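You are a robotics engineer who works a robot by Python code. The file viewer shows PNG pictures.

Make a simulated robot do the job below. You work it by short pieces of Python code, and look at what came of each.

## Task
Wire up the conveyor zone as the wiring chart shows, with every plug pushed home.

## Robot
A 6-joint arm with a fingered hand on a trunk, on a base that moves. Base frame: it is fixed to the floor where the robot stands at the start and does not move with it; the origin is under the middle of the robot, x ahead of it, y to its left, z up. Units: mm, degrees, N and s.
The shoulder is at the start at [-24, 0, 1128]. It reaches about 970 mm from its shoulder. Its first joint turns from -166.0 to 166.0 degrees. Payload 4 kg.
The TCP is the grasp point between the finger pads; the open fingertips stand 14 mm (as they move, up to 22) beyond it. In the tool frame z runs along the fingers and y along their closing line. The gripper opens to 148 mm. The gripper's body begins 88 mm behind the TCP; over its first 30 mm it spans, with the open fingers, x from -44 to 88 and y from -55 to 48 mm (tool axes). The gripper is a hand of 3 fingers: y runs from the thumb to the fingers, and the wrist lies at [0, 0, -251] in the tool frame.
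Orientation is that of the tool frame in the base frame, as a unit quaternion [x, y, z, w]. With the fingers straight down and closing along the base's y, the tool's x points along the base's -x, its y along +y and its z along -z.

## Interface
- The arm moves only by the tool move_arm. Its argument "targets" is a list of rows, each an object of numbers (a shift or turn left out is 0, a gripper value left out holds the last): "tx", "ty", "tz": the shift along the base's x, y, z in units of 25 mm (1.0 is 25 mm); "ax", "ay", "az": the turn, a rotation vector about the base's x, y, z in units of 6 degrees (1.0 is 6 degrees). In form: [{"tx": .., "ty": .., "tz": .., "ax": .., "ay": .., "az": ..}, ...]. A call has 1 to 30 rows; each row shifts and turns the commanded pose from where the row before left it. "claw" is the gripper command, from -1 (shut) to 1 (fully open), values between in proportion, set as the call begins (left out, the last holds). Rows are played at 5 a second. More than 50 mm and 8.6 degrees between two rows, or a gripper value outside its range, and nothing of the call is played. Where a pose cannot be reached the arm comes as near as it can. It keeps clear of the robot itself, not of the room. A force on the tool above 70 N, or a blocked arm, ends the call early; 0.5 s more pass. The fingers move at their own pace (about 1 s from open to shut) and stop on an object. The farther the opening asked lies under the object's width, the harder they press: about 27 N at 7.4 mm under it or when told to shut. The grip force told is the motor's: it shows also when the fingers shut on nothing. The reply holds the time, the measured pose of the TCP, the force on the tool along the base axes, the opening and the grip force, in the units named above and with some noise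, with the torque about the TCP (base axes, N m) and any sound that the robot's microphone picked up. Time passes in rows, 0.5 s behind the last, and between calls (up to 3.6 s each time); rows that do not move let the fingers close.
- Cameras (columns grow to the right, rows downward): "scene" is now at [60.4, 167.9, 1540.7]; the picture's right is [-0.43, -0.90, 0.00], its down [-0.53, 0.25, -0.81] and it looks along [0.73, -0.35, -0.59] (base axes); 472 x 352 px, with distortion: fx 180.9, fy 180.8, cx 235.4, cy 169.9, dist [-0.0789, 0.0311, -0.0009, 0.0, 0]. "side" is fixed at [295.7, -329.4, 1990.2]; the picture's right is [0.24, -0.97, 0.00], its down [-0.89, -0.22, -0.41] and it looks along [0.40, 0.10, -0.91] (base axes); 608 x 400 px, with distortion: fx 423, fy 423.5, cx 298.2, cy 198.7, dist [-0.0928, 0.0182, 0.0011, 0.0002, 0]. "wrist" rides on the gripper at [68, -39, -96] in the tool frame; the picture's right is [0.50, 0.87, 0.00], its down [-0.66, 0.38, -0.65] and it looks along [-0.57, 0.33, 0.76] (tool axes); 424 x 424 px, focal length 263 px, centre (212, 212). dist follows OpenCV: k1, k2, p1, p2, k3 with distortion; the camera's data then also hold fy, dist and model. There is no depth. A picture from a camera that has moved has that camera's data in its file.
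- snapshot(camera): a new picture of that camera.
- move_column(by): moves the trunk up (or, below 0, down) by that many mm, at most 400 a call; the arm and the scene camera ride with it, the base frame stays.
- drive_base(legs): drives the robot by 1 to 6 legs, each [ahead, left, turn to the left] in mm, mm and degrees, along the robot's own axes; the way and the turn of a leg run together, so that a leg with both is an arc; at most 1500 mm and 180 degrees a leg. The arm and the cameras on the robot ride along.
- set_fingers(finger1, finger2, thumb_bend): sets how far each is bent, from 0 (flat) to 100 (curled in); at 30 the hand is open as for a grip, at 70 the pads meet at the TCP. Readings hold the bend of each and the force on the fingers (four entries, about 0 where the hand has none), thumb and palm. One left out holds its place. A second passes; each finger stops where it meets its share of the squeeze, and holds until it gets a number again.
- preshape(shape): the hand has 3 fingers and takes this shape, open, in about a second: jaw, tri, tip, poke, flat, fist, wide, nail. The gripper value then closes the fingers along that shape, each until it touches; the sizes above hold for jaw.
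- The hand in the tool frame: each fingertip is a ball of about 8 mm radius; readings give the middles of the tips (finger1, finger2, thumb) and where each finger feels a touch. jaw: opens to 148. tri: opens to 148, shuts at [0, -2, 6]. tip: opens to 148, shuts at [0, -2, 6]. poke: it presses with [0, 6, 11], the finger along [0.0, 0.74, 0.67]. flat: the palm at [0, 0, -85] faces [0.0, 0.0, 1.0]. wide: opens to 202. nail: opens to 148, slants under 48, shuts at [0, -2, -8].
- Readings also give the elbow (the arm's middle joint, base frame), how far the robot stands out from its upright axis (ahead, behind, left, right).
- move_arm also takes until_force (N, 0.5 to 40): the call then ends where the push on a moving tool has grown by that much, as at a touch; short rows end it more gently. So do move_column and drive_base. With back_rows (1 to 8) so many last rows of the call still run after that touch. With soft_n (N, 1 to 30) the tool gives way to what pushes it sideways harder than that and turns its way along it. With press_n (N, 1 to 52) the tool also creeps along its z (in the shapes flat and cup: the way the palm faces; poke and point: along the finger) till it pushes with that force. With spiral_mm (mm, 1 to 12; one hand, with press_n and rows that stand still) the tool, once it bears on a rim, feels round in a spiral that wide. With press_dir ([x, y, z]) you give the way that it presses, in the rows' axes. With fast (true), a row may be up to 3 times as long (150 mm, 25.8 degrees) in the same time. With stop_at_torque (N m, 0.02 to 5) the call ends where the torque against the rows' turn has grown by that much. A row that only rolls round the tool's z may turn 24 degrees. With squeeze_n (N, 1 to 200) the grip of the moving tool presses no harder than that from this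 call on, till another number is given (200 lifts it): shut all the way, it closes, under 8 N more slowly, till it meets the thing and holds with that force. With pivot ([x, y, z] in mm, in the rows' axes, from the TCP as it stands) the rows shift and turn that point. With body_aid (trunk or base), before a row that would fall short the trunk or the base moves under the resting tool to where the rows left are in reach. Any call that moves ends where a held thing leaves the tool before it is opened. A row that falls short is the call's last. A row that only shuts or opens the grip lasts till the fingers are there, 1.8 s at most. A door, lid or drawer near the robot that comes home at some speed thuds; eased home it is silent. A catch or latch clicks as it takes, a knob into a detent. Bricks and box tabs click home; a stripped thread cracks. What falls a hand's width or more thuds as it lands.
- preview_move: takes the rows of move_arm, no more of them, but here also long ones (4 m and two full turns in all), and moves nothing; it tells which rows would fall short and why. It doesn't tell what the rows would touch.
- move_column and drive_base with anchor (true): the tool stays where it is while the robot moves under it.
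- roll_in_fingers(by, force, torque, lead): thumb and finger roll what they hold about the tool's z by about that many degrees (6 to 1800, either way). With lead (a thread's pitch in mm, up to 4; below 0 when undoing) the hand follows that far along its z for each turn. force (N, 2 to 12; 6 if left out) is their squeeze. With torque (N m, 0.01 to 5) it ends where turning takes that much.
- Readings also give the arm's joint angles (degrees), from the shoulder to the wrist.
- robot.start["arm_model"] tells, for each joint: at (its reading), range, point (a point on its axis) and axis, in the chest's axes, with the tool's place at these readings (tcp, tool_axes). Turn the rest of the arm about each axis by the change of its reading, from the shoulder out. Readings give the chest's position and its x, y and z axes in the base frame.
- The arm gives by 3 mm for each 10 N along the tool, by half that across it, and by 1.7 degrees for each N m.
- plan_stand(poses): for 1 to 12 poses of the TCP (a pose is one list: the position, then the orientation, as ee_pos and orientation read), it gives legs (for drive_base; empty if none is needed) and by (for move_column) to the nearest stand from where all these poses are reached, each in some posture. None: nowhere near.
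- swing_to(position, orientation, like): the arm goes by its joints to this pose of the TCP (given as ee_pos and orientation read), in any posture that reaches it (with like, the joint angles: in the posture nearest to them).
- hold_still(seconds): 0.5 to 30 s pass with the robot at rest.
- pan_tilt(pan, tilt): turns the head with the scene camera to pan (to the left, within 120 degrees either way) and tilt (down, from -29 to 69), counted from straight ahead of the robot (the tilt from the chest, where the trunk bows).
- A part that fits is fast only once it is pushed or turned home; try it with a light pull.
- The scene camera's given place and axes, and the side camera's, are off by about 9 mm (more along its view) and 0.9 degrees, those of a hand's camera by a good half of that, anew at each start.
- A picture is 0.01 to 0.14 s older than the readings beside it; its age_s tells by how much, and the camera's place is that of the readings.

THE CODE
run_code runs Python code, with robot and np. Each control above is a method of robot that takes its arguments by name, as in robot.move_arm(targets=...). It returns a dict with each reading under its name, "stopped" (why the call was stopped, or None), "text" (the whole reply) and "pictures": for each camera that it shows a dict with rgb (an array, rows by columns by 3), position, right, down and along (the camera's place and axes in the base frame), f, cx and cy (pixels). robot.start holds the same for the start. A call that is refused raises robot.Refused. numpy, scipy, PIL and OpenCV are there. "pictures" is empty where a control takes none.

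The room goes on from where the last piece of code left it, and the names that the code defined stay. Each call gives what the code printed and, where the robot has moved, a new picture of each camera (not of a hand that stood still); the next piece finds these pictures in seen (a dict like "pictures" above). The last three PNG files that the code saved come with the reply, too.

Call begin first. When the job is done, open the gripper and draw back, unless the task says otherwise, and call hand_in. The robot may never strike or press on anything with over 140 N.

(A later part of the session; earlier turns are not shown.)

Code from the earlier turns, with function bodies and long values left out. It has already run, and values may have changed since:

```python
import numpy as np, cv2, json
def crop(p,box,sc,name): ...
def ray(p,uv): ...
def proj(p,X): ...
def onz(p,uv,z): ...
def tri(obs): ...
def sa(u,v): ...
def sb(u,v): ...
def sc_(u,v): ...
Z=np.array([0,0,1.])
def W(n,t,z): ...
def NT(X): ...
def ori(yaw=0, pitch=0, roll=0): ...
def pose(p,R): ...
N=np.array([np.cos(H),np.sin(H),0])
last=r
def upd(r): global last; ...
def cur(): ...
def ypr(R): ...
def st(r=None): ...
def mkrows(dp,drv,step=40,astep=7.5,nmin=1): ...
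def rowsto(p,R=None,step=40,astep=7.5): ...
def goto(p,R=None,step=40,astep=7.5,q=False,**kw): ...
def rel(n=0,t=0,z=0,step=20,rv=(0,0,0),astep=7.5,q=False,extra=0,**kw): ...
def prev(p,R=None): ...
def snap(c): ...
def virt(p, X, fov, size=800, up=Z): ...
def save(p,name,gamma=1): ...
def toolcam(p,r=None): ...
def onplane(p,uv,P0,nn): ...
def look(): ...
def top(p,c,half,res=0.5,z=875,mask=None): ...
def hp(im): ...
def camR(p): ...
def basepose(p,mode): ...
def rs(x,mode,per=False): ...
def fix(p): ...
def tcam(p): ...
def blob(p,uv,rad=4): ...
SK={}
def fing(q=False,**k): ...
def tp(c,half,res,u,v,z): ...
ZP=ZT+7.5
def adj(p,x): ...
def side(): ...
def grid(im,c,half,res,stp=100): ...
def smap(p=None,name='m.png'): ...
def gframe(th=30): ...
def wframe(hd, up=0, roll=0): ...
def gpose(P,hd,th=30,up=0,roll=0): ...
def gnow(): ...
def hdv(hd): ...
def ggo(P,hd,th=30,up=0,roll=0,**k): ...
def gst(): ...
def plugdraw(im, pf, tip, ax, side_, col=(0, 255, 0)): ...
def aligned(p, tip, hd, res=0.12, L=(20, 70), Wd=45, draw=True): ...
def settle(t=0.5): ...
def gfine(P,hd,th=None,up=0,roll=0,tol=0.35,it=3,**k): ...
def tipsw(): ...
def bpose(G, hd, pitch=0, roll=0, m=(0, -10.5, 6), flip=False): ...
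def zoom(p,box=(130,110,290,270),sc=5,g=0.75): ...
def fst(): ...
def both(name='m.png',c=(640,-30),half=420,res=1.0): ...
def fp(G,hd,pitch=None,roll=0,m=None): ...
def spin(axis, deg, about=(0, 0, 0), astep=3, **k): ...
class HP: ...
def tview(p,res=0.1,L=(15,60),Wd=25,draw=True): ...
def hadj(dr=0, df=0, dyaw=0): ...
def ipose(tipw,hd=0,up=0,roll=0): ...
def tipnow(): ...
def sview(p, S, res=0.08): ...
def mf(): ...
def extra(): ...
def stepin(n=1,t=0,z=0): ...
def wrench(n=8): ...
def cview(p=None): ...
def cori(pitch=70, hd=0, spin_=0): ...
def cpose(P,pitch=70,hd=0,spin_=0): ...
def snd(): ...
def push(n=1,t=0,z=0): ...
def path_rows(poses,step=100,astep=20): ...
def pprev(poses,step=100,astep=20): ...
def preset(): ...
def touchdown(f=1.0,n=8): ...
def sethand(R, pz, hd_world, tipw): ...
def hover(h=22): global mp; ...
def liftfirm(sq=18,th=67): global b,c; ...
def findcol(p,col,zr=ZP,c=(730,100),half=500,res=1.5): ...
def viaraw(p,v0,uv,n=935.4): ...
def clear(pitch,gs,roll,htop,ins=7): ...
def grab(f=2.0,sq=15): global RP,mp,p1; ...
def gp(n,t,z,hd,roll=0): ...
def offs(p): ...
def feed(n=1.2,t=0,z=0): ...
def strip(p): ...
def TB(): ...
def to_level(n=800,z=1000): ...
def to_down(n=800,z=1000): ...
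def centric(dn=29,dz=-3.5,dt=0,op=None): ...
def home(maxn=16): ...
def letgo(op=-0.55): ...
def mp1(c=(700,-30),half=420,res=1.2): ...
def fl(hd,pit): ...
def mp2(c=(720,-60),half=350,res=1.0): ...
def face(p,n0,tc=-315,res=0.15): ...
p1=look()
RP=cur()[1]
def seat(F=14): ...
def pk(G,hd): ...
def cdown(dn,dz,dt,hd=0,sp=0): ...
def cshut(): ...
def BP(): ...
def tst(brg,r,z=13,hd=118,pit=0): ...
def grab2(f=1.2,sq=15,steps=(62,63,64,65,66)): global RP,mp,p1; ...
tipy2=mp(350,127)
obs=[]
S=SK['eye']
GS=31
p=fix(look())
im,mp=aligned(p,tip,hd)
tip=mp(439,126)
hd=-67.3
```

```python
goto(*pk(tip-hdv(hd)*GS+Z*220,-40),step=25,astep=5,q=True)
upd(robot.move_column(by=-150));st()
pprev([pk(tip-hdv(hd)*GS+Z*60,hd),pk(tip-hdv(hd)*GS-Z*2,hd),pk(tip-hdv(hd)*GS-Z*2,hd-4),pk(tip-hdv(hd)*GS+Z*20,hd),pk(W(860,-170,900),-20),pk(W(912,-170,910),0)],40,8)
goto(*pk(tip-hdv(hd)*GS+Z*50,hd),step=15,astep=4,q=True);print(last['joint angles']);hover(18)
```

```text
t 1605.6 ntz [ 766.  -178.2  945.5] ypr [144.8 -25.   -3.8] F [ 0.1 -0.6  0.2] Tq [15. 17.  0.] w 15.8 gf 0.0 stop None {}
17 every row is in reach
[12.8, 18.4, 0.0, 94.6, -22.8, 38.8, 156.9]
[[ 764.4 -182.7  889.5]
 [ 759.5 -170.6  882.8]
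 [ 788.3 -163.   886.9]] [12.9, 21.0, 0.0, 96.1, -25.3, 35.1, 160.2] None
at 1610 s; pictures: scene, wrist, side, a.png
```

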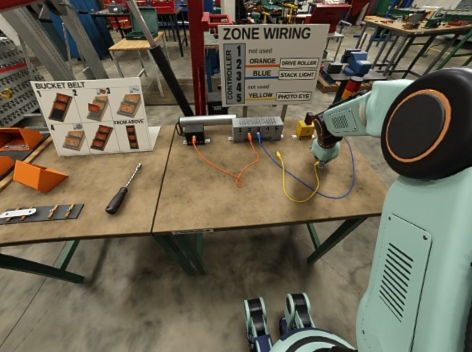

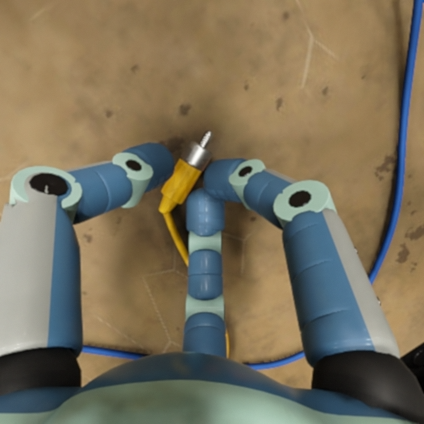

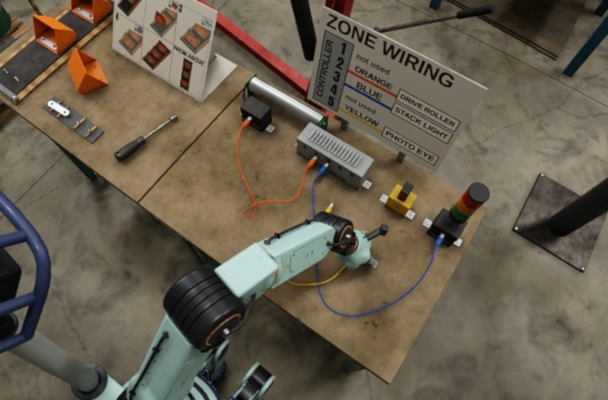

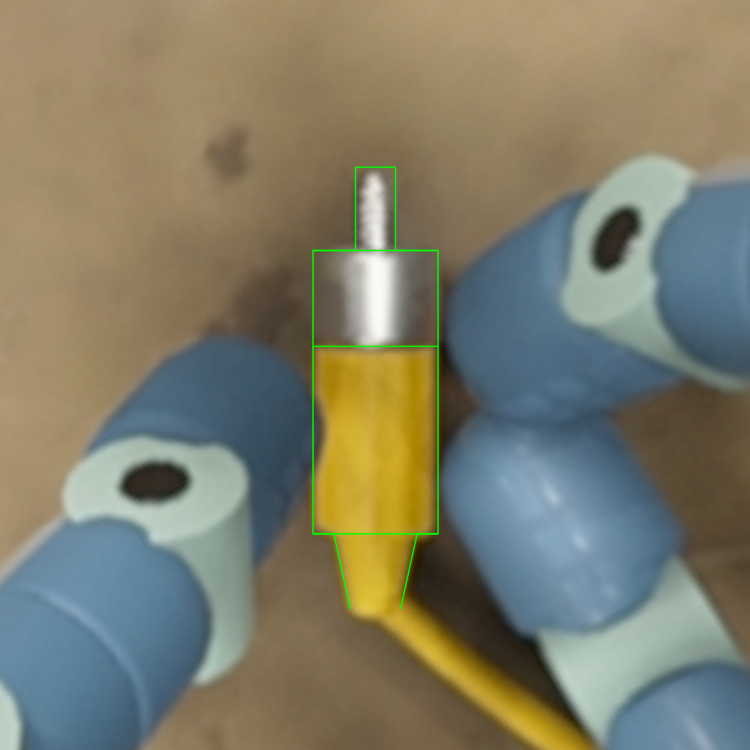

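```python
tip=mp(373,170);hd=-67.3;GS=31.5;grab2(2.0,15,(62,64,65,66))
```

```text
[70.0, 71.0, 60.0] [[8.3, 2.8, 6.4], [-4.9, 3.4, 4.9], [-0.3, -26.6, 6.3]] [0.0, 5.0, 0.0, 0.0, 0.0, 0.0] [None, [-3.0, 0.5, 11.0], None] meanF [-0.3  0.9  2.6]
[[ 765.2 -180.2  872.6]
 [ 759.  -169.2  868.4]
 [ 787.7 -159.4  871.2]]
[70.0, 72.0, 60.0] [[6.2, 2.5, 5.3], [-5.1, 0.0, 2.6], [0.1, -24.6, 5.3]] [0.0, 5.0, 0.0, 0.1, 3.3, 0.0] [None, [-2.8, -3.7, 4.5], [-0.9, -19.0, 6.2]] meanF [0.4 0.3 0. ]
[70.0, 71.0, 65.0] [[7.1, 5.0, 6.2], [-5.0, 5.0, 5.1], [-0.1, -21.4, 7.4]] [0.1, 0.0, 0.0, 0.0, 6.0, 0.0] [None, None, [-3.5, -19.1, 11.7]] meanF [0.8 0.2 2.1]
[70.0, 71.0, 66.0] [[7.0, 6.1, 6.0], [-5.4, 3.9, 5.3], [0.6, -19.9, 7.8]] [0.0, 7.6, 0.0, 0.0, 13.4, 0.0] [None, [-3.1, 1.3, 5.8], [-1.7, -18.3, 12.4]] meanF [0.3 0.8 4.4]
[70.0, 71.0, 65.0] [[6.7, 5.0, 6.4], [-4.6, 4.4, 5.4], [0.3, -21.3, 7.9]] [0.0, 5.4, 0.0, 0.0, 4.9, 0.0] [None, [-2.9, 1.0, 6.0], [-0.7, -14.4, 8.3]] meanF [0.1 0.3 0.9]
[69.0, 71.0, 66.0] [[7.4, 6.9, 5.6], [-5.5, 5.5, 4.9], [0.0, -17.4, 6.9]] [0.0, 12.3, 0.0, 0.0, 13.3, 0.1] [None, [-4.0, 0.7, 6.3], [-0.6, -12.9, 7.4]] meanF [0.4 0.1 0.7]
[[ 761.1 -182.3  873.5]
 [ 757.  -170.9  868.9]
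 [ 779.9 -165.3  871. ]]
t 1629.3 ntz [ 762.8 -171.1  876. ] ypr [117.9 -24.8  -4.2] F [0.6 1.  1.2] Tq [ 0.  0. 10.] w 10.4 gf 13.0 stop None {'touch': [None, [-4.7, 1.4, 5.8], [-1.4, -12.9, 6.7]]}
at 1629 s; pictures: scene, wrist, side, a.png
```

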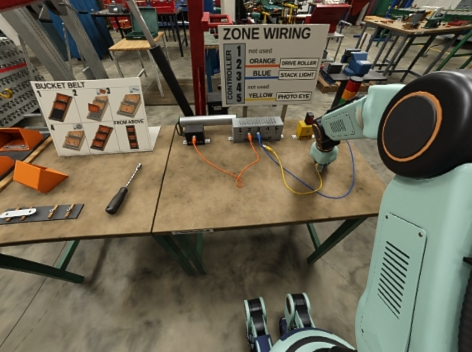

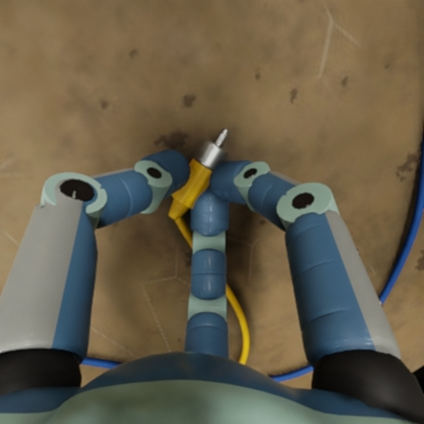

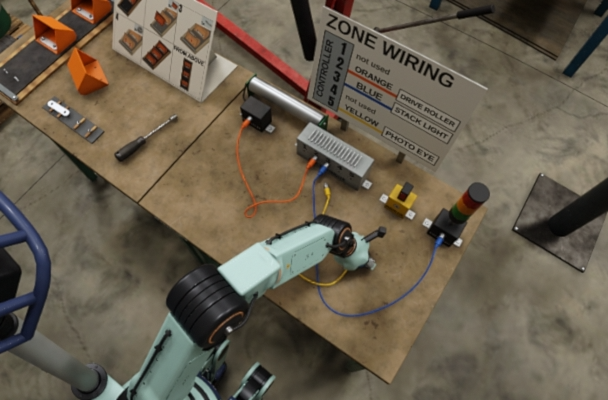

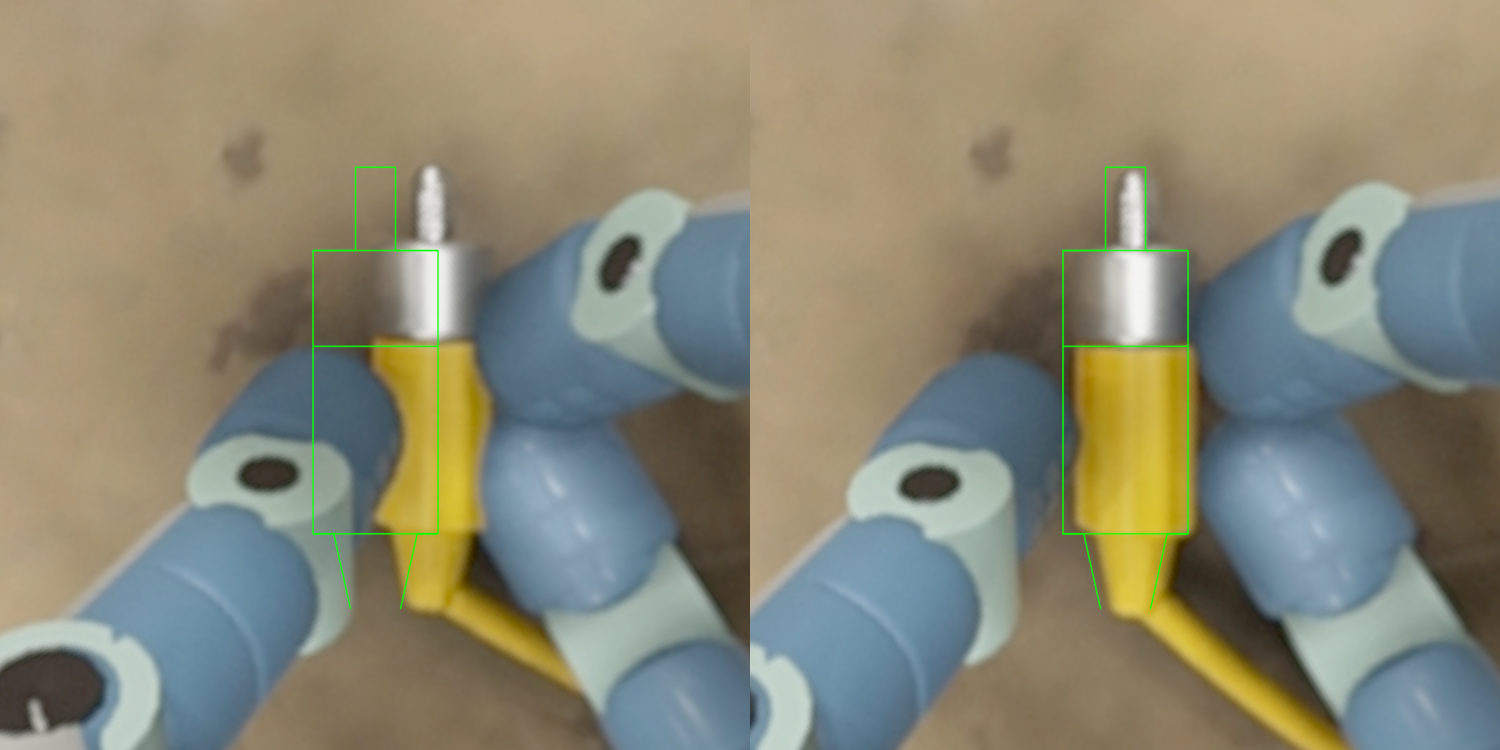

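```python
sethand(RP,p1['ee'],-67.5,mp(431,165))
for dz in(3,4):
    rel(z=dz,step=1.5,q=True);settle();fst()
i0=tview(look())
if last['finger forces'][4]>5:
    goto(*ipose(W(860,-190,885),-25,0,0),step=5,astep=2.5,q=True);fst()
    goto(*ipose(S-N*14,0,0,0),step=5,astep=2,until_force=3,q=True);settle();fst()
    p=look();print(offs(p));save(np.hstack([sview(p,S),tview(p),i0]),'a.png')
```

```text
[69.0, 71.0, 66.0] [[7.4, 6.9, 5.6], [-5.5, 5.5, 4.9], [0.0, -17.4, 6.9]] [0.0, 12.2, 0.0, 0.0, 12.6, 0.0] [None, [-3.7, 1.2, 5.5], [-0.7, -13.6, 6.8]] meanF [-0.2  0.1  0. ]
[69.0, 71.0, 66.0] [[7.4, 6.9, 5.6], [-5.5, 5.5, 4.9], [0.0, -17.4, 6.9]] [0.0, 12.3, 0.0, 0.0, 12.6, 0.0] [None, [-3.8, 0.2, 5.5], [-0.6, -12.9, 6.2]] meanF [ 0.3  0.2 -0.8]
[69.0, 71.0, 66.0] [[7.4, 6.9, 5.6], [-5.5, 5.5, 4.9], [0.0, -17.4, 6.9]] [0.1, 12.2, 0.0, 0.0, 12.5, 0.0] [None, [-4.1, 0.9, 6.2], [-0.4, -12.8, 6.3]] meanF None
[69.0, 70.0, 66.0] [[7.4, 6.9, 5.6], [-5.5, 5.5, 4.9], [0.0, -17.4, 6.9]] [0.1, 12.1, 0.0, 0.0, 12.5, 0.0] [None, [-4.3, 0.9, 6.4], [-1.2, -12.2, 7.0]] meanF [ 0.4  0.  -0.2]
(array([-15.3,  -0.3,  -0.6]), array([-15.2,   0.3,  -0.1]))
at 1641 s; pictures: scene, wrist, side, a.png
```

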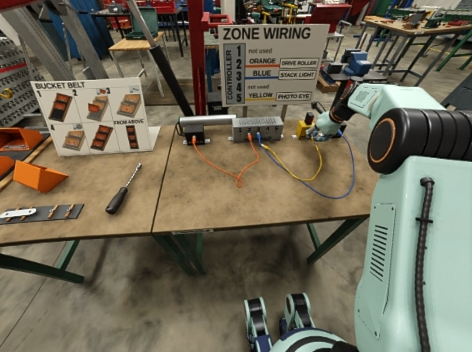

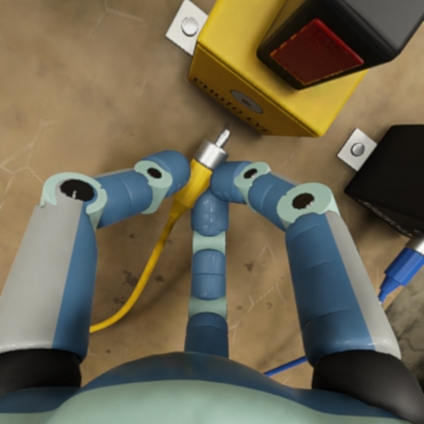

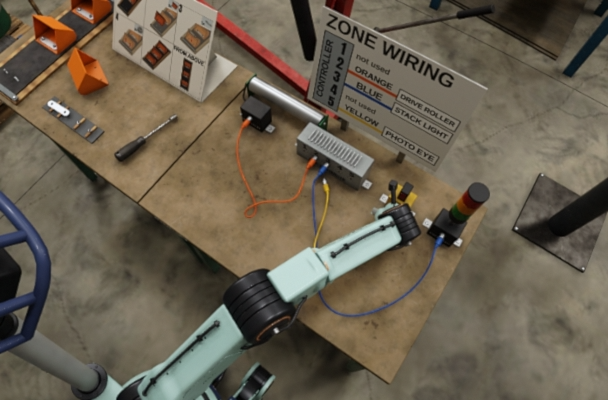

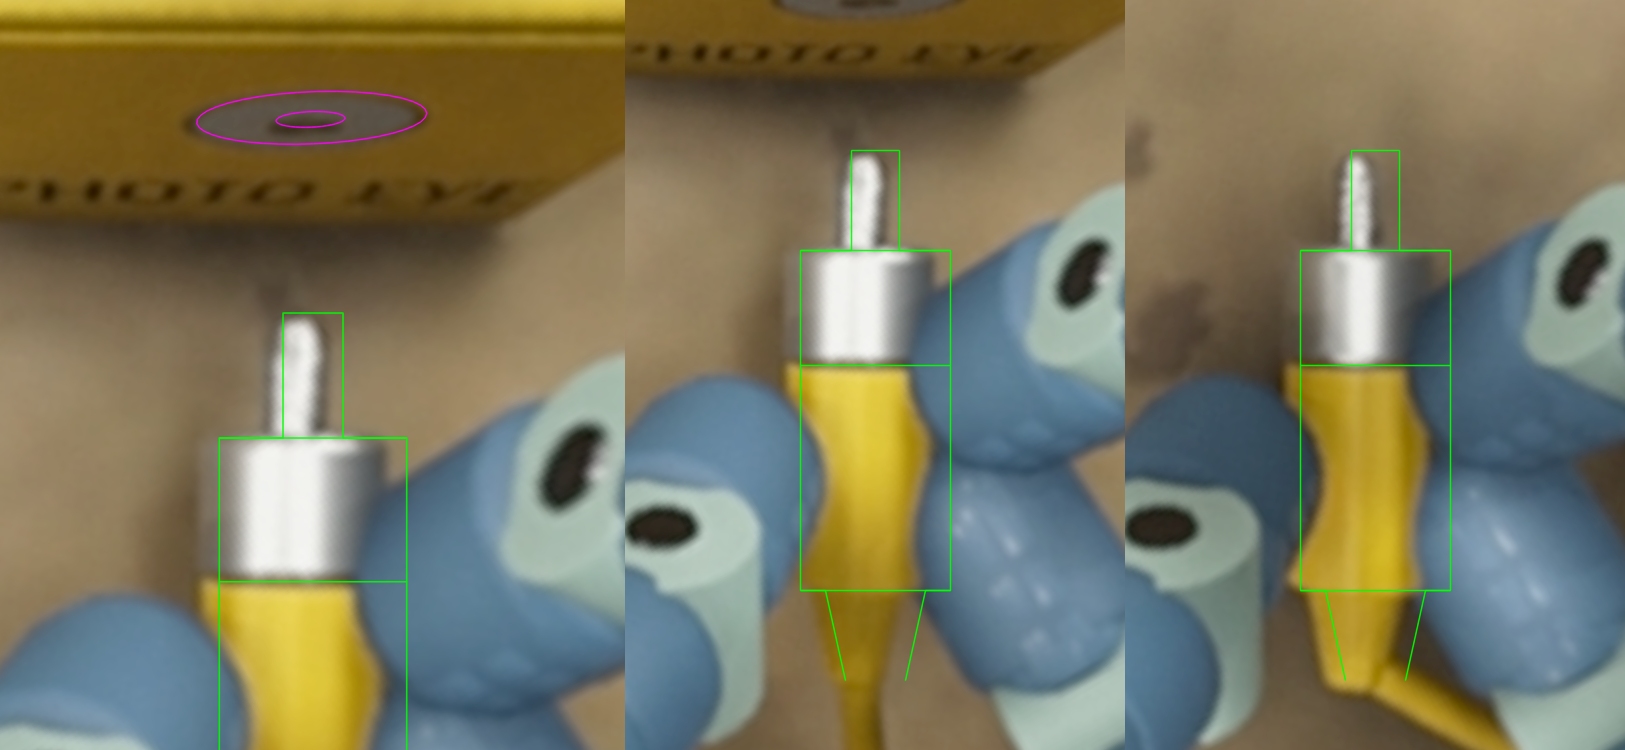

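```python
hadj(-1.3,-0.3,0)
rel(n=10,t=-0.8,z=1.3,step=2.5,until_force=3,q=True);settle()
p=look();print(offs(p));i0=sview(p,S)
ims=[]
p=feed(3.0);ims.append(strip(p))
for i in range(10):
    p=feed(1.2);ims.append(strip(p))
    if mf()[0]<-6.3 or np.hypot(*mf()[1:])>3 or snd():break
save(i0,'b.png');save(np.hstack(ims[-6:]),'a.png');fst()
```

```text
(array([-5.5, -0.7,  2.5]), array([-5. , -0. ,  1.4]))
F [-0.2 -0.2 -0.2] off [-2.2 -0.1  1.5] ff [0.1, 12.1, 12.6] [None, [-3.9, 1.5, 6.2], [-0.6, -13.7, 6.8]] []
F [ 0.2 -0.1 -0.2] off [-1.6 -0.2  2.6] ff [0.1, 12.1, 12.5] [None, [-3.9, 1.0, 5.9], [-0.9, -12.9, 7.5]] []
F [ 0.1  0.  -0.2] off [ 0.3 -1.4  2.3] ff [0.0, 12.1, 12.5] [None, [-3.7, 1.2, 5.6], [-0.1, -12.2, 7.2]] []
F [-1.2 -0.3 -0.4] off [1.9 1.2 2.2] ff [5.0, 10.0, 11.4] [[4.5, 4.2, 10.4], [-5.2, 2.8, 6.5], [-1.1, -11.8, 6.7]] []
F [-2.5  0.4 -0.1] off [3.6 0.2 2.1] ff [5.0, 8.5, 10.8] [[5.1, 3.8, 11.4], [-6.4, 2.9, 7.2], [-0.7, -11.0, 8.9]] []
F [-2.8  0.7 -0.5] off [3.7 0.3 2.1] ff [4.9, 8.8, 11.1] [[4.3, 5.0, 11.1], [-5.8, 3.0, 7.4], [-1.7, -11.1, 7.7]] []
F [-5.4  0.3 -0.3] off [4.6 0.4 2.2] ff [5.2, 8.4, 10.7] [[4.9, 5.2, 11.4], [-6.3, 3.5, 6.9], [-1.3, -9.2, 8.3]] []
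F [-6.6  0.7  0. ] off [4.4 0.2 2. ] ff [5.0, 8.1, 11.2] [[5.8, 5.3, 12.0], [-5.9, 3.3, 7.0], [-1.1, -10.5, 8.1]] []
[69.0, 69.0, 67.0] [[6.3, 8.3, 6.1], [-6.6, 8.4, 6.4], [-0.1, -15.8, 5.8]] [5.0, 8.1, 0.0, 0.0, 11.2, 0.1] [[5.8, 5.3, 12.0], [-5.9, 3.3, 7.0], [-1.1, -10.5, 8.1]] meanF [-6.6  0.7  0. ]
at 1656 s; pictures: scene, wrist, side, b.png, a.png
```

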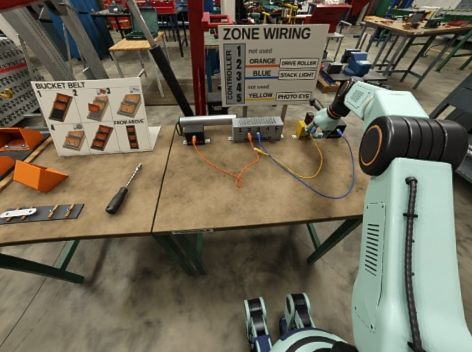

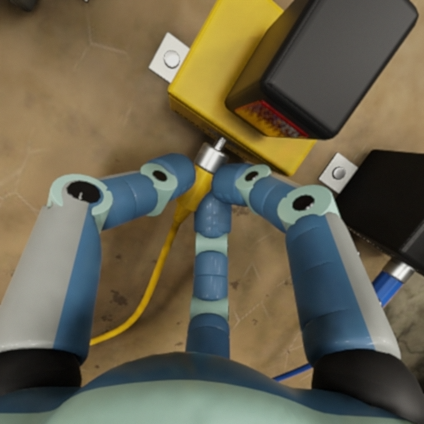

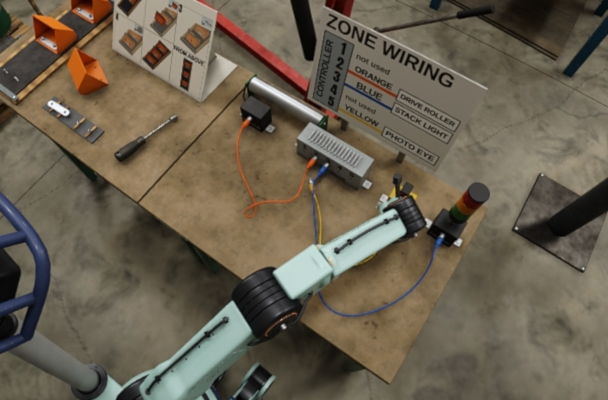

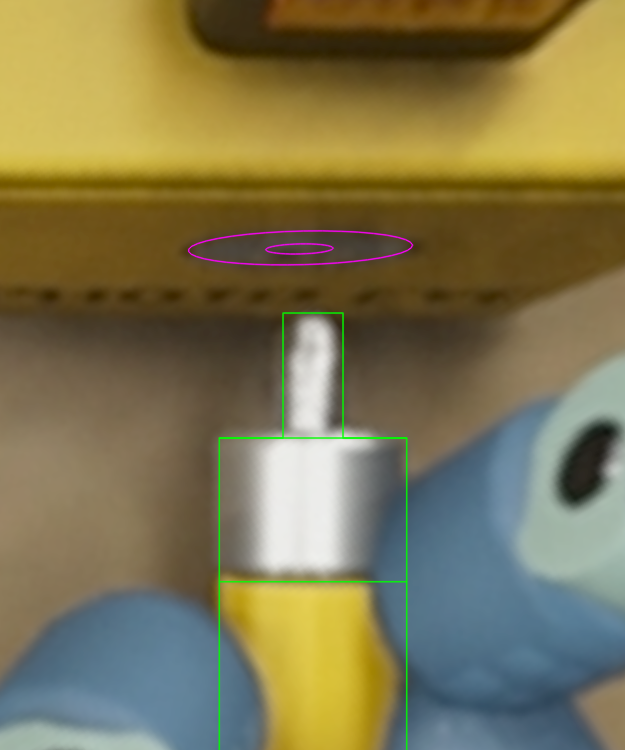

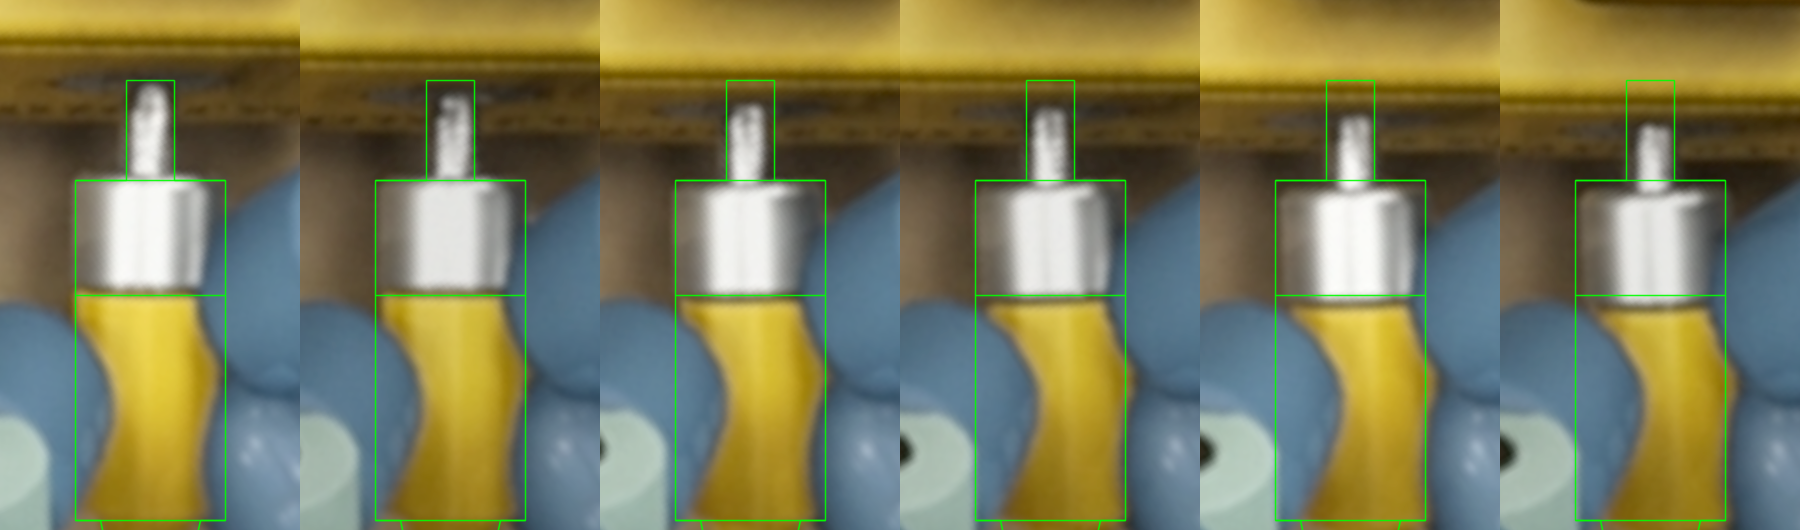

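```python
ims=[]
p=feed(1.1);ims.append(strip(p))
for i in range(3):
    p=feed(-1.5)
    if mf()[0]>-3.5:break
ims.append(strip(p))
b=last['bend'];fing(finger1=b[0]-1,finger2=b[1]-1,thumb_bend=61);fst();ims.append(strip(look()))
rel(n=-3,t=-1,z=5,step=1.5,q=True);rel(n=-6,z=16,step=3,until_force=4,q=True);rel(n=-25,z=10,step=8,q=True);settle()
a=fix(look());save(np.hstack(ims),'b.png');save(aligned(a,S+N*4,0)[0],'a.png');st();both()
```

```text
F [-8.4  1.   0. ] off [ 6.3 -0.1  2. ] ff [5.1, 8.1, 11.3] [[4.2, 4.7, 11.5], [-7.2, 4.1, 7.0], [-0.4, -9.5, 8.3]] []
F [-4.   0.3 -0.3] off [ 6.1 -0.4  2. ] ff [5.0, 8.0, 10.8] [[5.8, 5.4, 11.9], [-6.6, 4.3, 7.5], [-1.3, -10.2, 7.8]] []
F [-0.6  0.5  0.1] off [5.9 0.4 2.4] ff [4.9, 7.1, 9.8] [[4.6, 5.3, 12.2], [-7.1, 3.1, 7.2], [-0.9, -9.9, 7.4]] []
{'finger1': 68.0, 'finger2': 68.0, 'thumb_bend': 61} [68.0, 68.0, 61.0] [[9.6, 6.6, 5.9], [-9.8, 5.4, 6.6], [0.7, -25.0, 6.7]] d 32.8 [1.3, 0.1, 0.0, 0.1, 0.0, 0.1] 1.0
[68.0, 68.0, 61.0] [[9.6, 6.6, 5.9], [-9.8, 5.4, 6.6], [0.7, -25.0, 6.7]] [1.3, 0.1, 0.0, 0.1, 0.0, 0.1] [[30.9, 16.6, -3.6], None, None] meanF [-0.1 -0.  -0.8]
t 1668.1 ntz [ 873.4 -175.1  951.3] ypr [-174.5  -24.9   -4.2] F [ 0.2  0.2 -0.8] Tq [  7. -19.  10.] w 17.7 gf 0.1 stop None {}
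at 1668 s; pictures: scene, wrist, side, b.png, a.png, m.png
```

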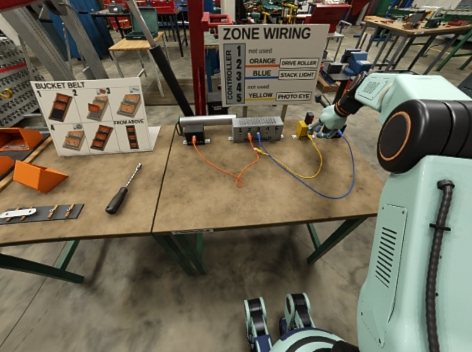

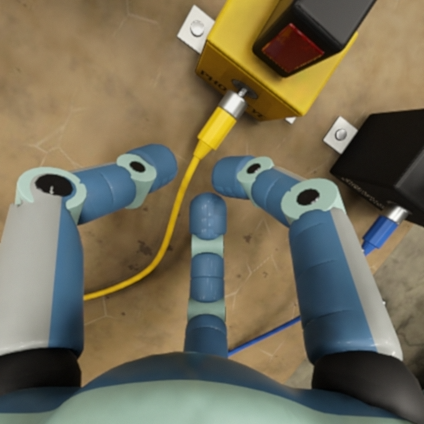

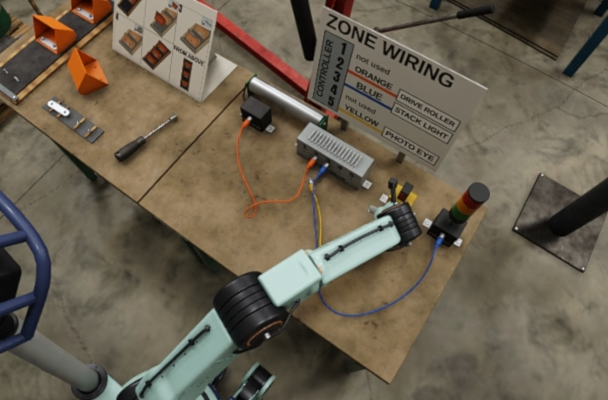

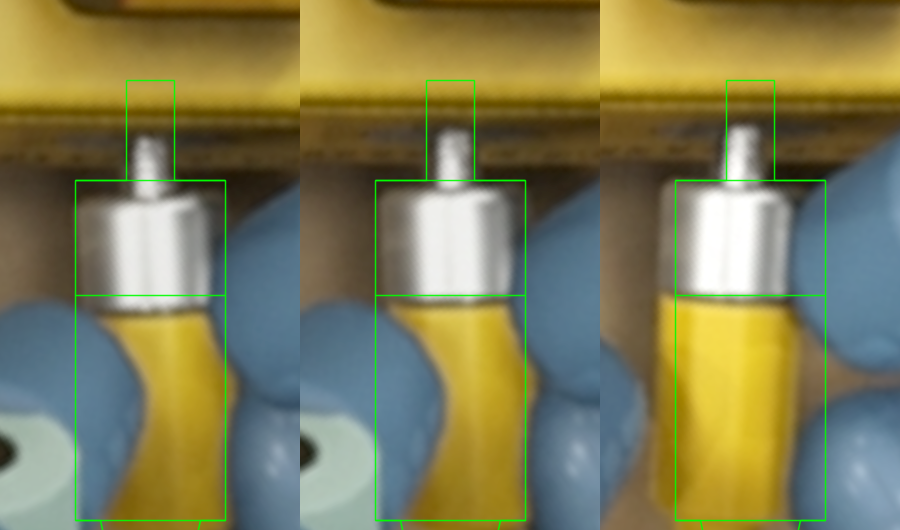

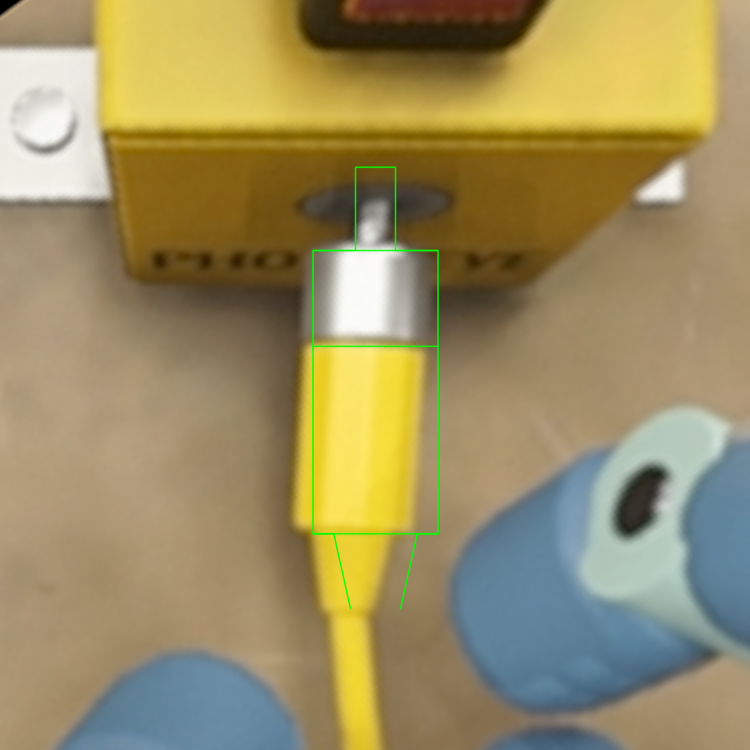

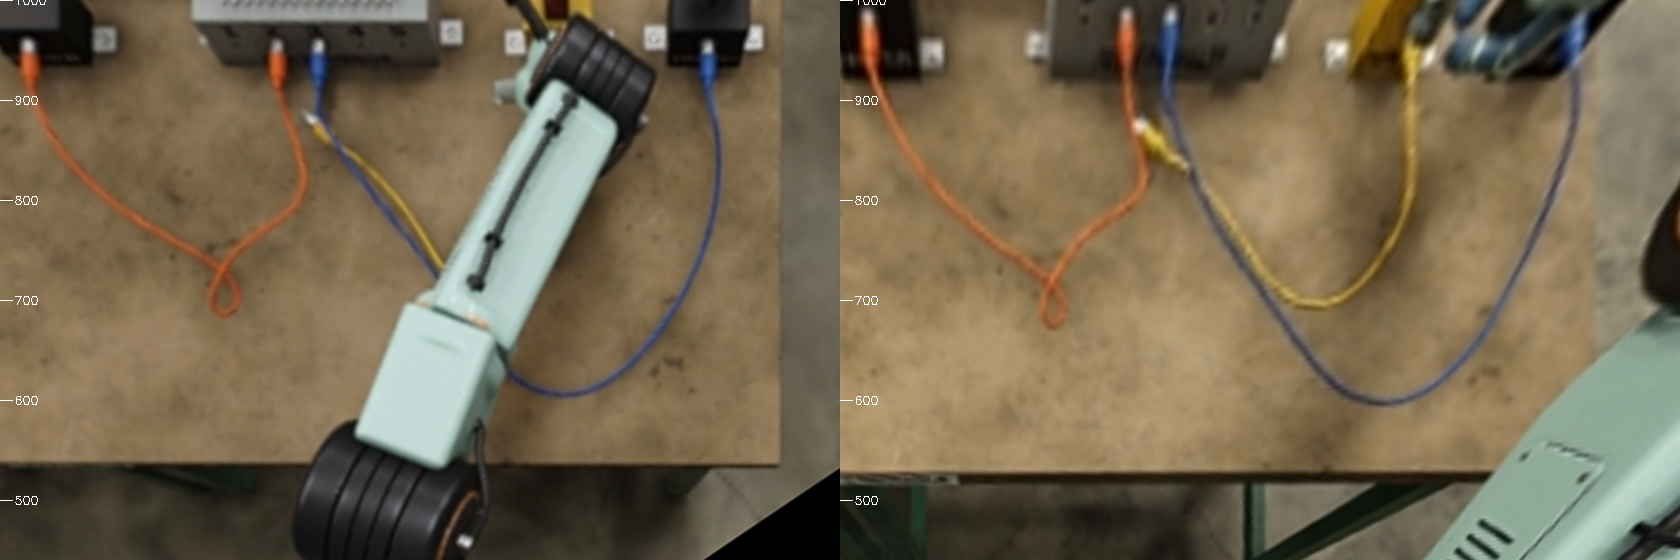

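```python
goto(W(780,-120,1000),fl(0,25),step=20,astep=4,q=True)
upd(robot.move_column(by=120))
upd(robot.drive_base(legs=[[0,-130,0]]));print(TB())
upd(robot.preshape(shape='tip'));upd(robot.move_arm(targets=[dict(tx=0.)]*5,claw=-0.55,squeeze_n=25));fst()
if to_level():
    goto(*cpose(S-N*75+Z*35),step=15,q=True);settle();print(last['joint angles'])
    cdown(31,-2.5,1.0)
```

```text
-105.84818470870036
[61.0, 61.0, 60.0] [[20.8, 11.7, 6.1], [-20.7, 12.5, 5.7], [0.5, -25.2, 6.2]] [0.0, 0.0, 0.0, 0.0, 0.1, 0.0] None meanF [-0.   0.1 -0.1]
[-0.3, 26.3, 0.0, 131.0, 0.8, -55.1, 59.4]
[8.4, 37.9, 0.0, 118.6, -9.8, -54.7, 64.2]
[61.0, 61.0, 60.0] [[20.8, 11.7, 6.1], [-20.7, 12.5, 5.7], [0.5, -25.2, 6.2]] [0.1, 0.0, 0.0, 0.1, 0.0, 0.1] None meanF [ 0.1 -0.3  0.1]
[[ 911.7 -168.4  930.5]
 [ 899.2 -190.   897.4]
 [ 899.5 -146.8  896.6]]
at 1692 s; pictures: scene, wrist, side, a.png
```

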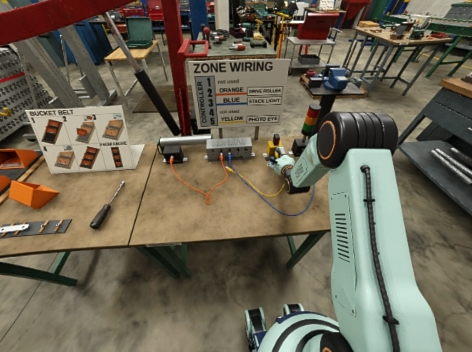

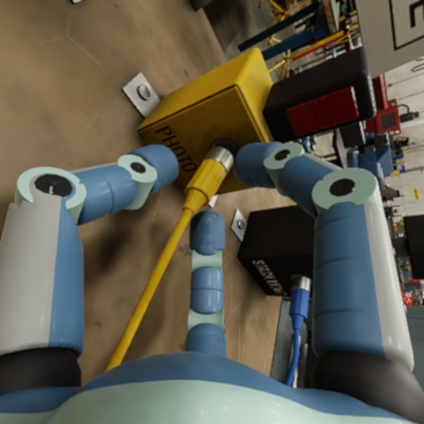

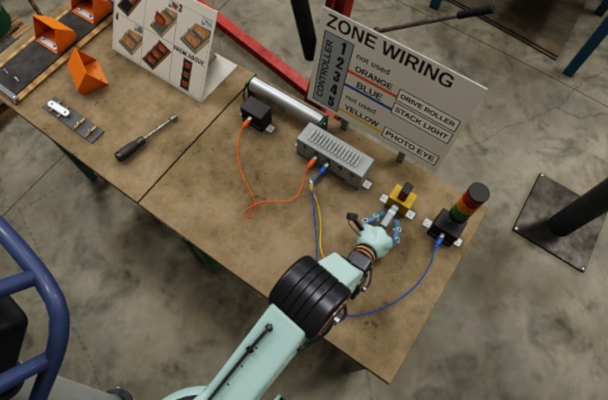

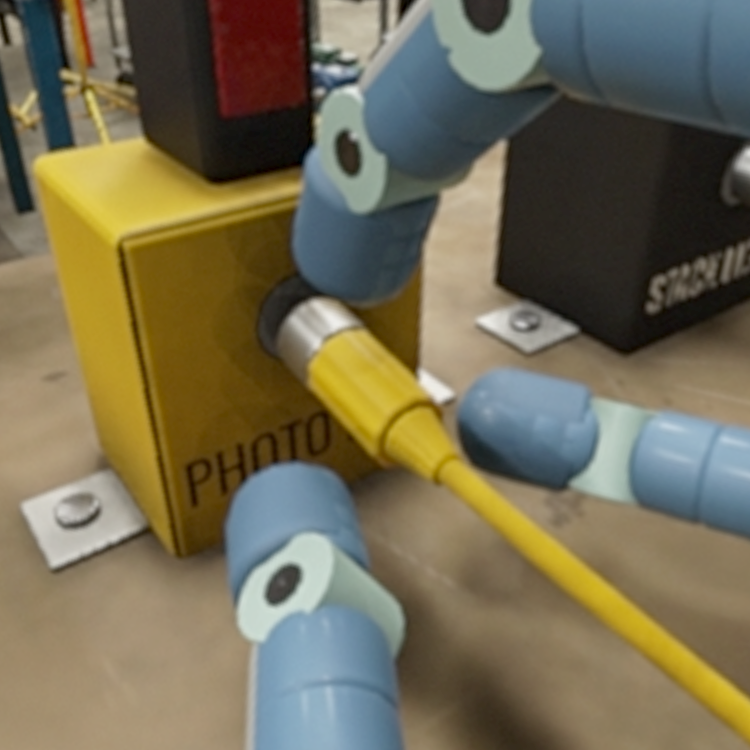

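```python
rel(z=1.2,step=1,q=True);cshut()
if min(last['finger forces'][i] for i in(0,1,4))>12 and np.hypot(*mf()[1:])<5:
    push(1.0,0,1.2)
    ok=home();print(ok)
    if ok: seat(12);letgo();both()
```

```text
[69.0, 69.0, 66.0] [[8.9, 5.2, 4.8], [-9.0, 7.0, 5.1], [0.2, -14.8, 5.3]] [20.9, 22.5, 0.0, 0.0, 22.5, 0.1] [[5.4, 2.3, 8.8], [-5.7, 2.6, 5.1], [-0.1, -7.9, 3.5]] meanF [ 1.9 -1.3  2.6]
24.7 [-30.8   1.2  -0.2]
F [ 1.6 -1.3  2.6] Q tcp [  9.1 -96.6 -50. ] Q about socket [12.7 -0.6 -5.5]
F [ 1.  -0.2  1.8] tcp [ 899.5 -169.3  912.8] tips [ 904.  -168.2  910.6] ff [18.5, 24.0, 24.2] []
F [-1.6  0.1  1.2] tcp [ 899.5 -170.2  913.6] tips [ 904.  -169.1  911.4] ff [18.1, 24.3, 24.9] []
F [-4.2 -1.   0.9] tcp [ 899.8 -170.   914.1] tips [ 904.2 -169.1  911.5] ff [17.9, 25.5, 25.5] []
F [-6.6 -1.2  2.1] tcp [ 899.9 -169.9  913.9] tips [ 903.9 -168.9  911.6] ff [19.4, 25.8, 26.4] []
F [-8.4 -1.3  2.5] tcp [ 901.  -168.4  914.8] tips [ 905.  -167.4  912.5] ff [19.8, 26.0, 26.2] []
F [-10.2  -1.2   2.7] tcp [ 901.5 -168.3  914.9] tips [ 905.5 -167.3  912.6] ff [19.7, 26.4, 26.5] []
F [-10.7  -1.3   2.4] tcp [ 901.4 -169.7  914.4] tips [ 905.9 -168.6  911.9] ff [19.8, 26.3, 27.3] []
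F [-13.   -1.    2.7] tcp [ 901.2 -167.9  912.8] tips [ 905.8 -166.8  910.3] ff [20.1, 26.8, 27.9] []
F [-9.7 -1.5  1.7] tcp [ 904.7 -168.6  914.6] tips [ 909.3 -167.5  912.1] ff [19.0, 26.7, 27.5] ['heard: snap']
F [-11.6  -1.5   2. ] tcp [ 907. -169.  913.] tips [ 911.6 -167.9  910.5] ff [19.3, 28.0, 28.2] []
F [-14.3  -2.9   1.8] tcp [ 907.1 -168.9  913.1] tips [ 911.6 -167.8  910.6] ff [20.7, 28.5, 28.1] []
F [-15.7  -3.    2.1] tcp [ 907.2 -168.9  913.1] tips [ 911.7 -167.8  910.6] ff [21.0, 28.7, 28.4] []
F [-11.6  -3.    1.8] tcp [ 907.3 -169.1  913. ] tips [ 911.5 -168.2  910.9] ff [20.4, 28.1, 27.9] []
F [-9.9 -3.5  1.7] tcp [ 907.2 -169.   912.9] tips [ 911.4 -168.1  910.8] ff [20.2, 28.0, 27.7] []
F [-5.6 -3.8  2.9] tcp [ 906.9 -168.9  912.6] tips [ 911.  -167.9  910.9] ff [20.9, 27.5, 27.3] []
F [-3.3 -4.2  1.5] tcp [ 906.9 -168.8  912.7] tips [ 910.9 -167.9  911. ] ff [19.5, 27.5, 27.2] []
F [-1.2 -4.3  1.3] tcp [ 906.6 -168.8  912.8] tips [ 910.7 -167.8  911.1] ff [19.2, 27.4, 26.9] []
F [ 1.5 -4.4  1.5] tcp [ 906.5 -168.7  912.8] tips [ 910.6 -167.8  911.1] ff [18.7, 27.2, 26.6] []
F [ 5.1 -3.1  1.4] tcp [ 905.3 -168.6  915.7] tips [ 909.3 -167.6  914. ] ff [18.3, 26.0, 26.4] []
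F [-0.6 -4.   1.3] tcp [ 905.6 -168.5  915.9] tips [ 909.9 -167.2  913.7] ff [17.8, 26.4, 25.7] []
True
F [-2.4 -2.5  1.4] tcp [ 905.6 -168.7  916. ] tips [ 910.1 -167.5  913.8] ff [17.9, 26.1, 26.7] []
F [-5.1 -2.3  1.8] tcp [ 905.9 -168.9  916.1] tips [ 910.4 -167.7  913.4] ff [18.2, 26.1, 27.4] []
F [-7.9 -1.5  0.7] tcp [ 905.4 -168.9  914.3] tips [ 909.8 -167.7  911.6] ff [18.1, 26.0, 28.4] []
F [-11.6  -1.6   0.5] tcp [ 905.7 -168.8  914.5] tips [ 909.6 -167.3  911.8] ff [18.5, 26.6, 29.4] []
F [-15.6  -1.5   0.5] tcp [ 906.  -169.   914.6] tips [ 909.4 -167.3  911.2] ff [19.0, 27.1, 29.9] []
F [-13.7  -0.5   0.7] tcp [ 905.1 -170.4  914.7] tips [ 908.5 -168.6  911.3] ff [18.6, 26.2, 30.0] []
F [-9.5 -0.1  0. ] tcp [ 904.9 -170.4  914.7] tips [ 908.9 -168.7  911.8] ff [17.9, 25.7, 29.8] []
F [-7.7 -0.2 -0.1] tcp [ 904.8 -170.5  914.7] tips [ 908.8 -168.8  911.8] ff [17.8, 25.6, 29.6] []
F [-3.1 -0.  -0.5] tcp [ 904.6 -170.4  914.7] tips [ 908.6 -168.7  911.8] ff [16.9, 25.2, 29.1] []
F [-0.4 -0.3 -0.1] tcp [ 905.4 -170.2  914.8] tips [ 909.3 -168.5  911.9] ff [16.9, 24.5, 28.2] []
[61.0, 61.0, 61.0] [[21.8, 12.4, 6.0], [-20.7, 13.3, 6.1], [0.2, -24.5, 6.7]] [0.1, 0.0, 0.0, 0.0, 0.1, 0.0] None meanF [-0.3  0.1  0.2]
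[]
at 1752 s; pictures: scene, wrist, side, a.png, m.png
```

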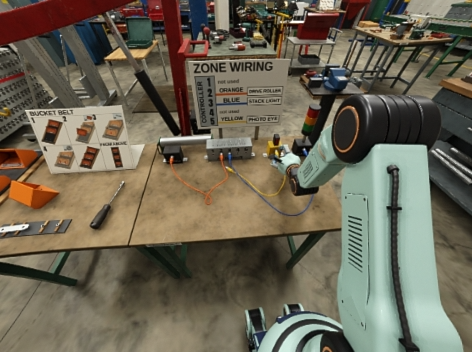

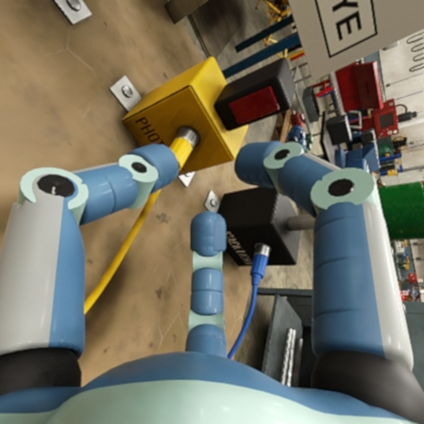

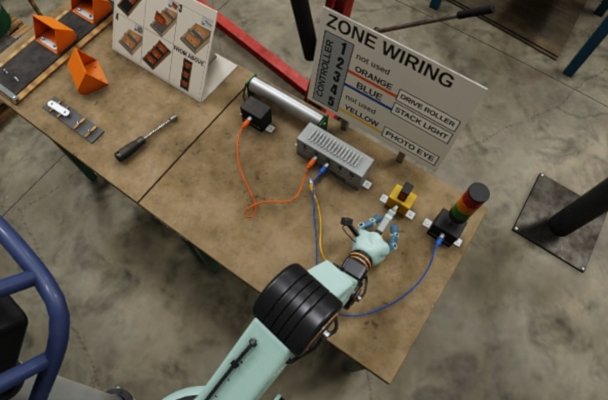

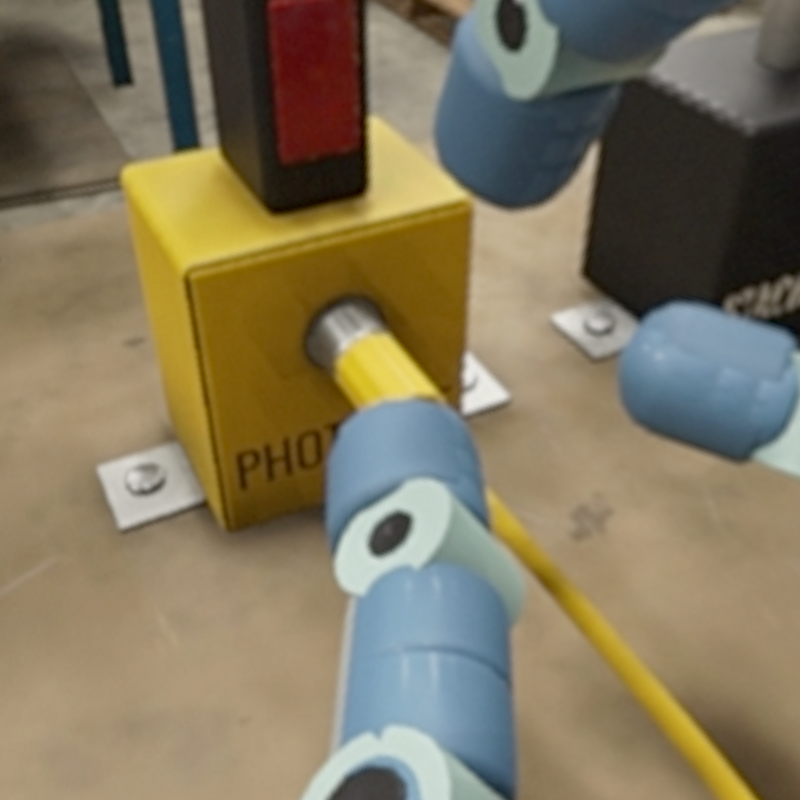

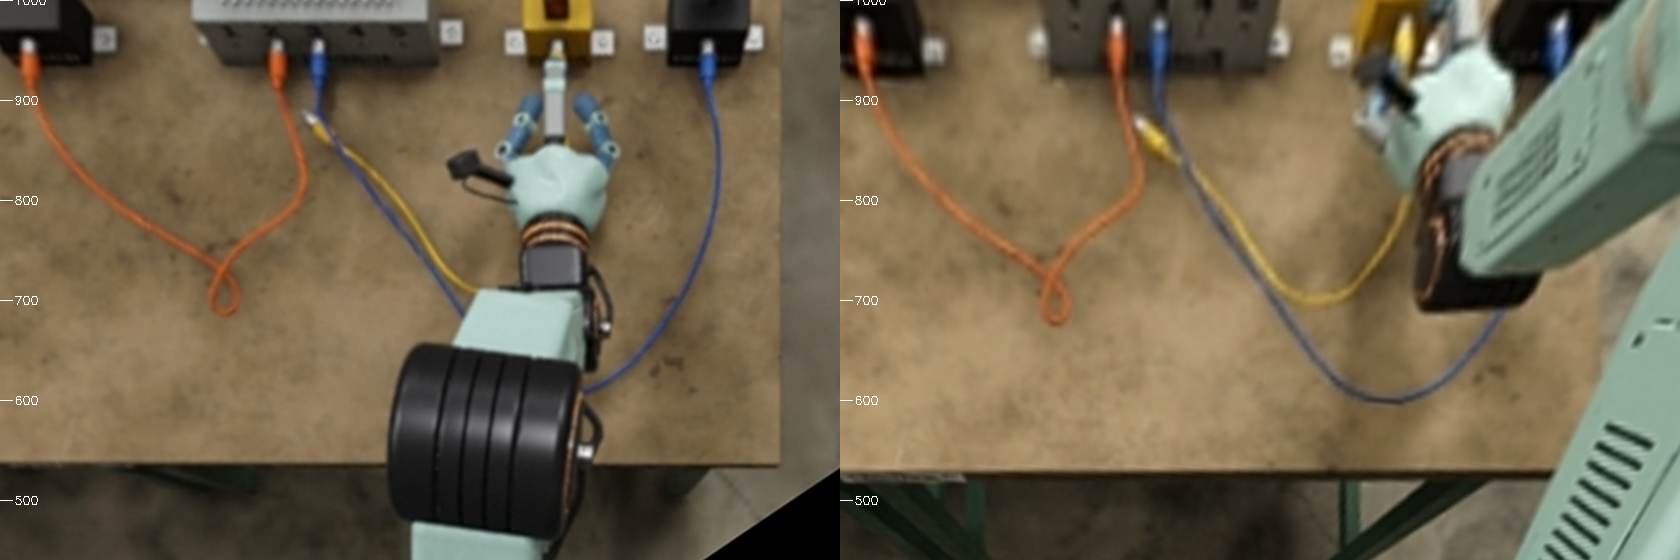

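```python
if to_down():
    goto(W(860,-195,1000),fl(0,10),step=20,astep=4,q=True);settle()
    a=fix(look());i1=aligned(a,S+N*10,0)[0]
    goto(W(800,-100,990),fl(60,0),step=20,astep=6,q=True)
    upd(robot.move_arm(targets=[dict(tx=0.)]*6,claw=-0.93,squeeze_n=5));fst()
    goto(W(790,-80,990),fl(80,0),step=20,astep=6,q=True);settle()
    a=fix(look());c=(800,-80);save(np.hstack([i1,grid(top(a,c,187.5,0.5,z=865),c,187.5,0.5,50)]),'a.png')
```

```text
[0.2, 21.1, 0.0, 103.3, 0.6, 22.7, 59.5]
[69.0, 68.0, 69.0] [[8.9, 5.7, 6.4], [-9.1, 6.4, 6.0], [0.2, -9.6, 5.0]] [0.1, 0.0, 0.0, 0.0, 0.1, 0.0] None meanF [ 0. -0.  0.]
at 1766 s; pictures: scene, wrist, side, a.png
```

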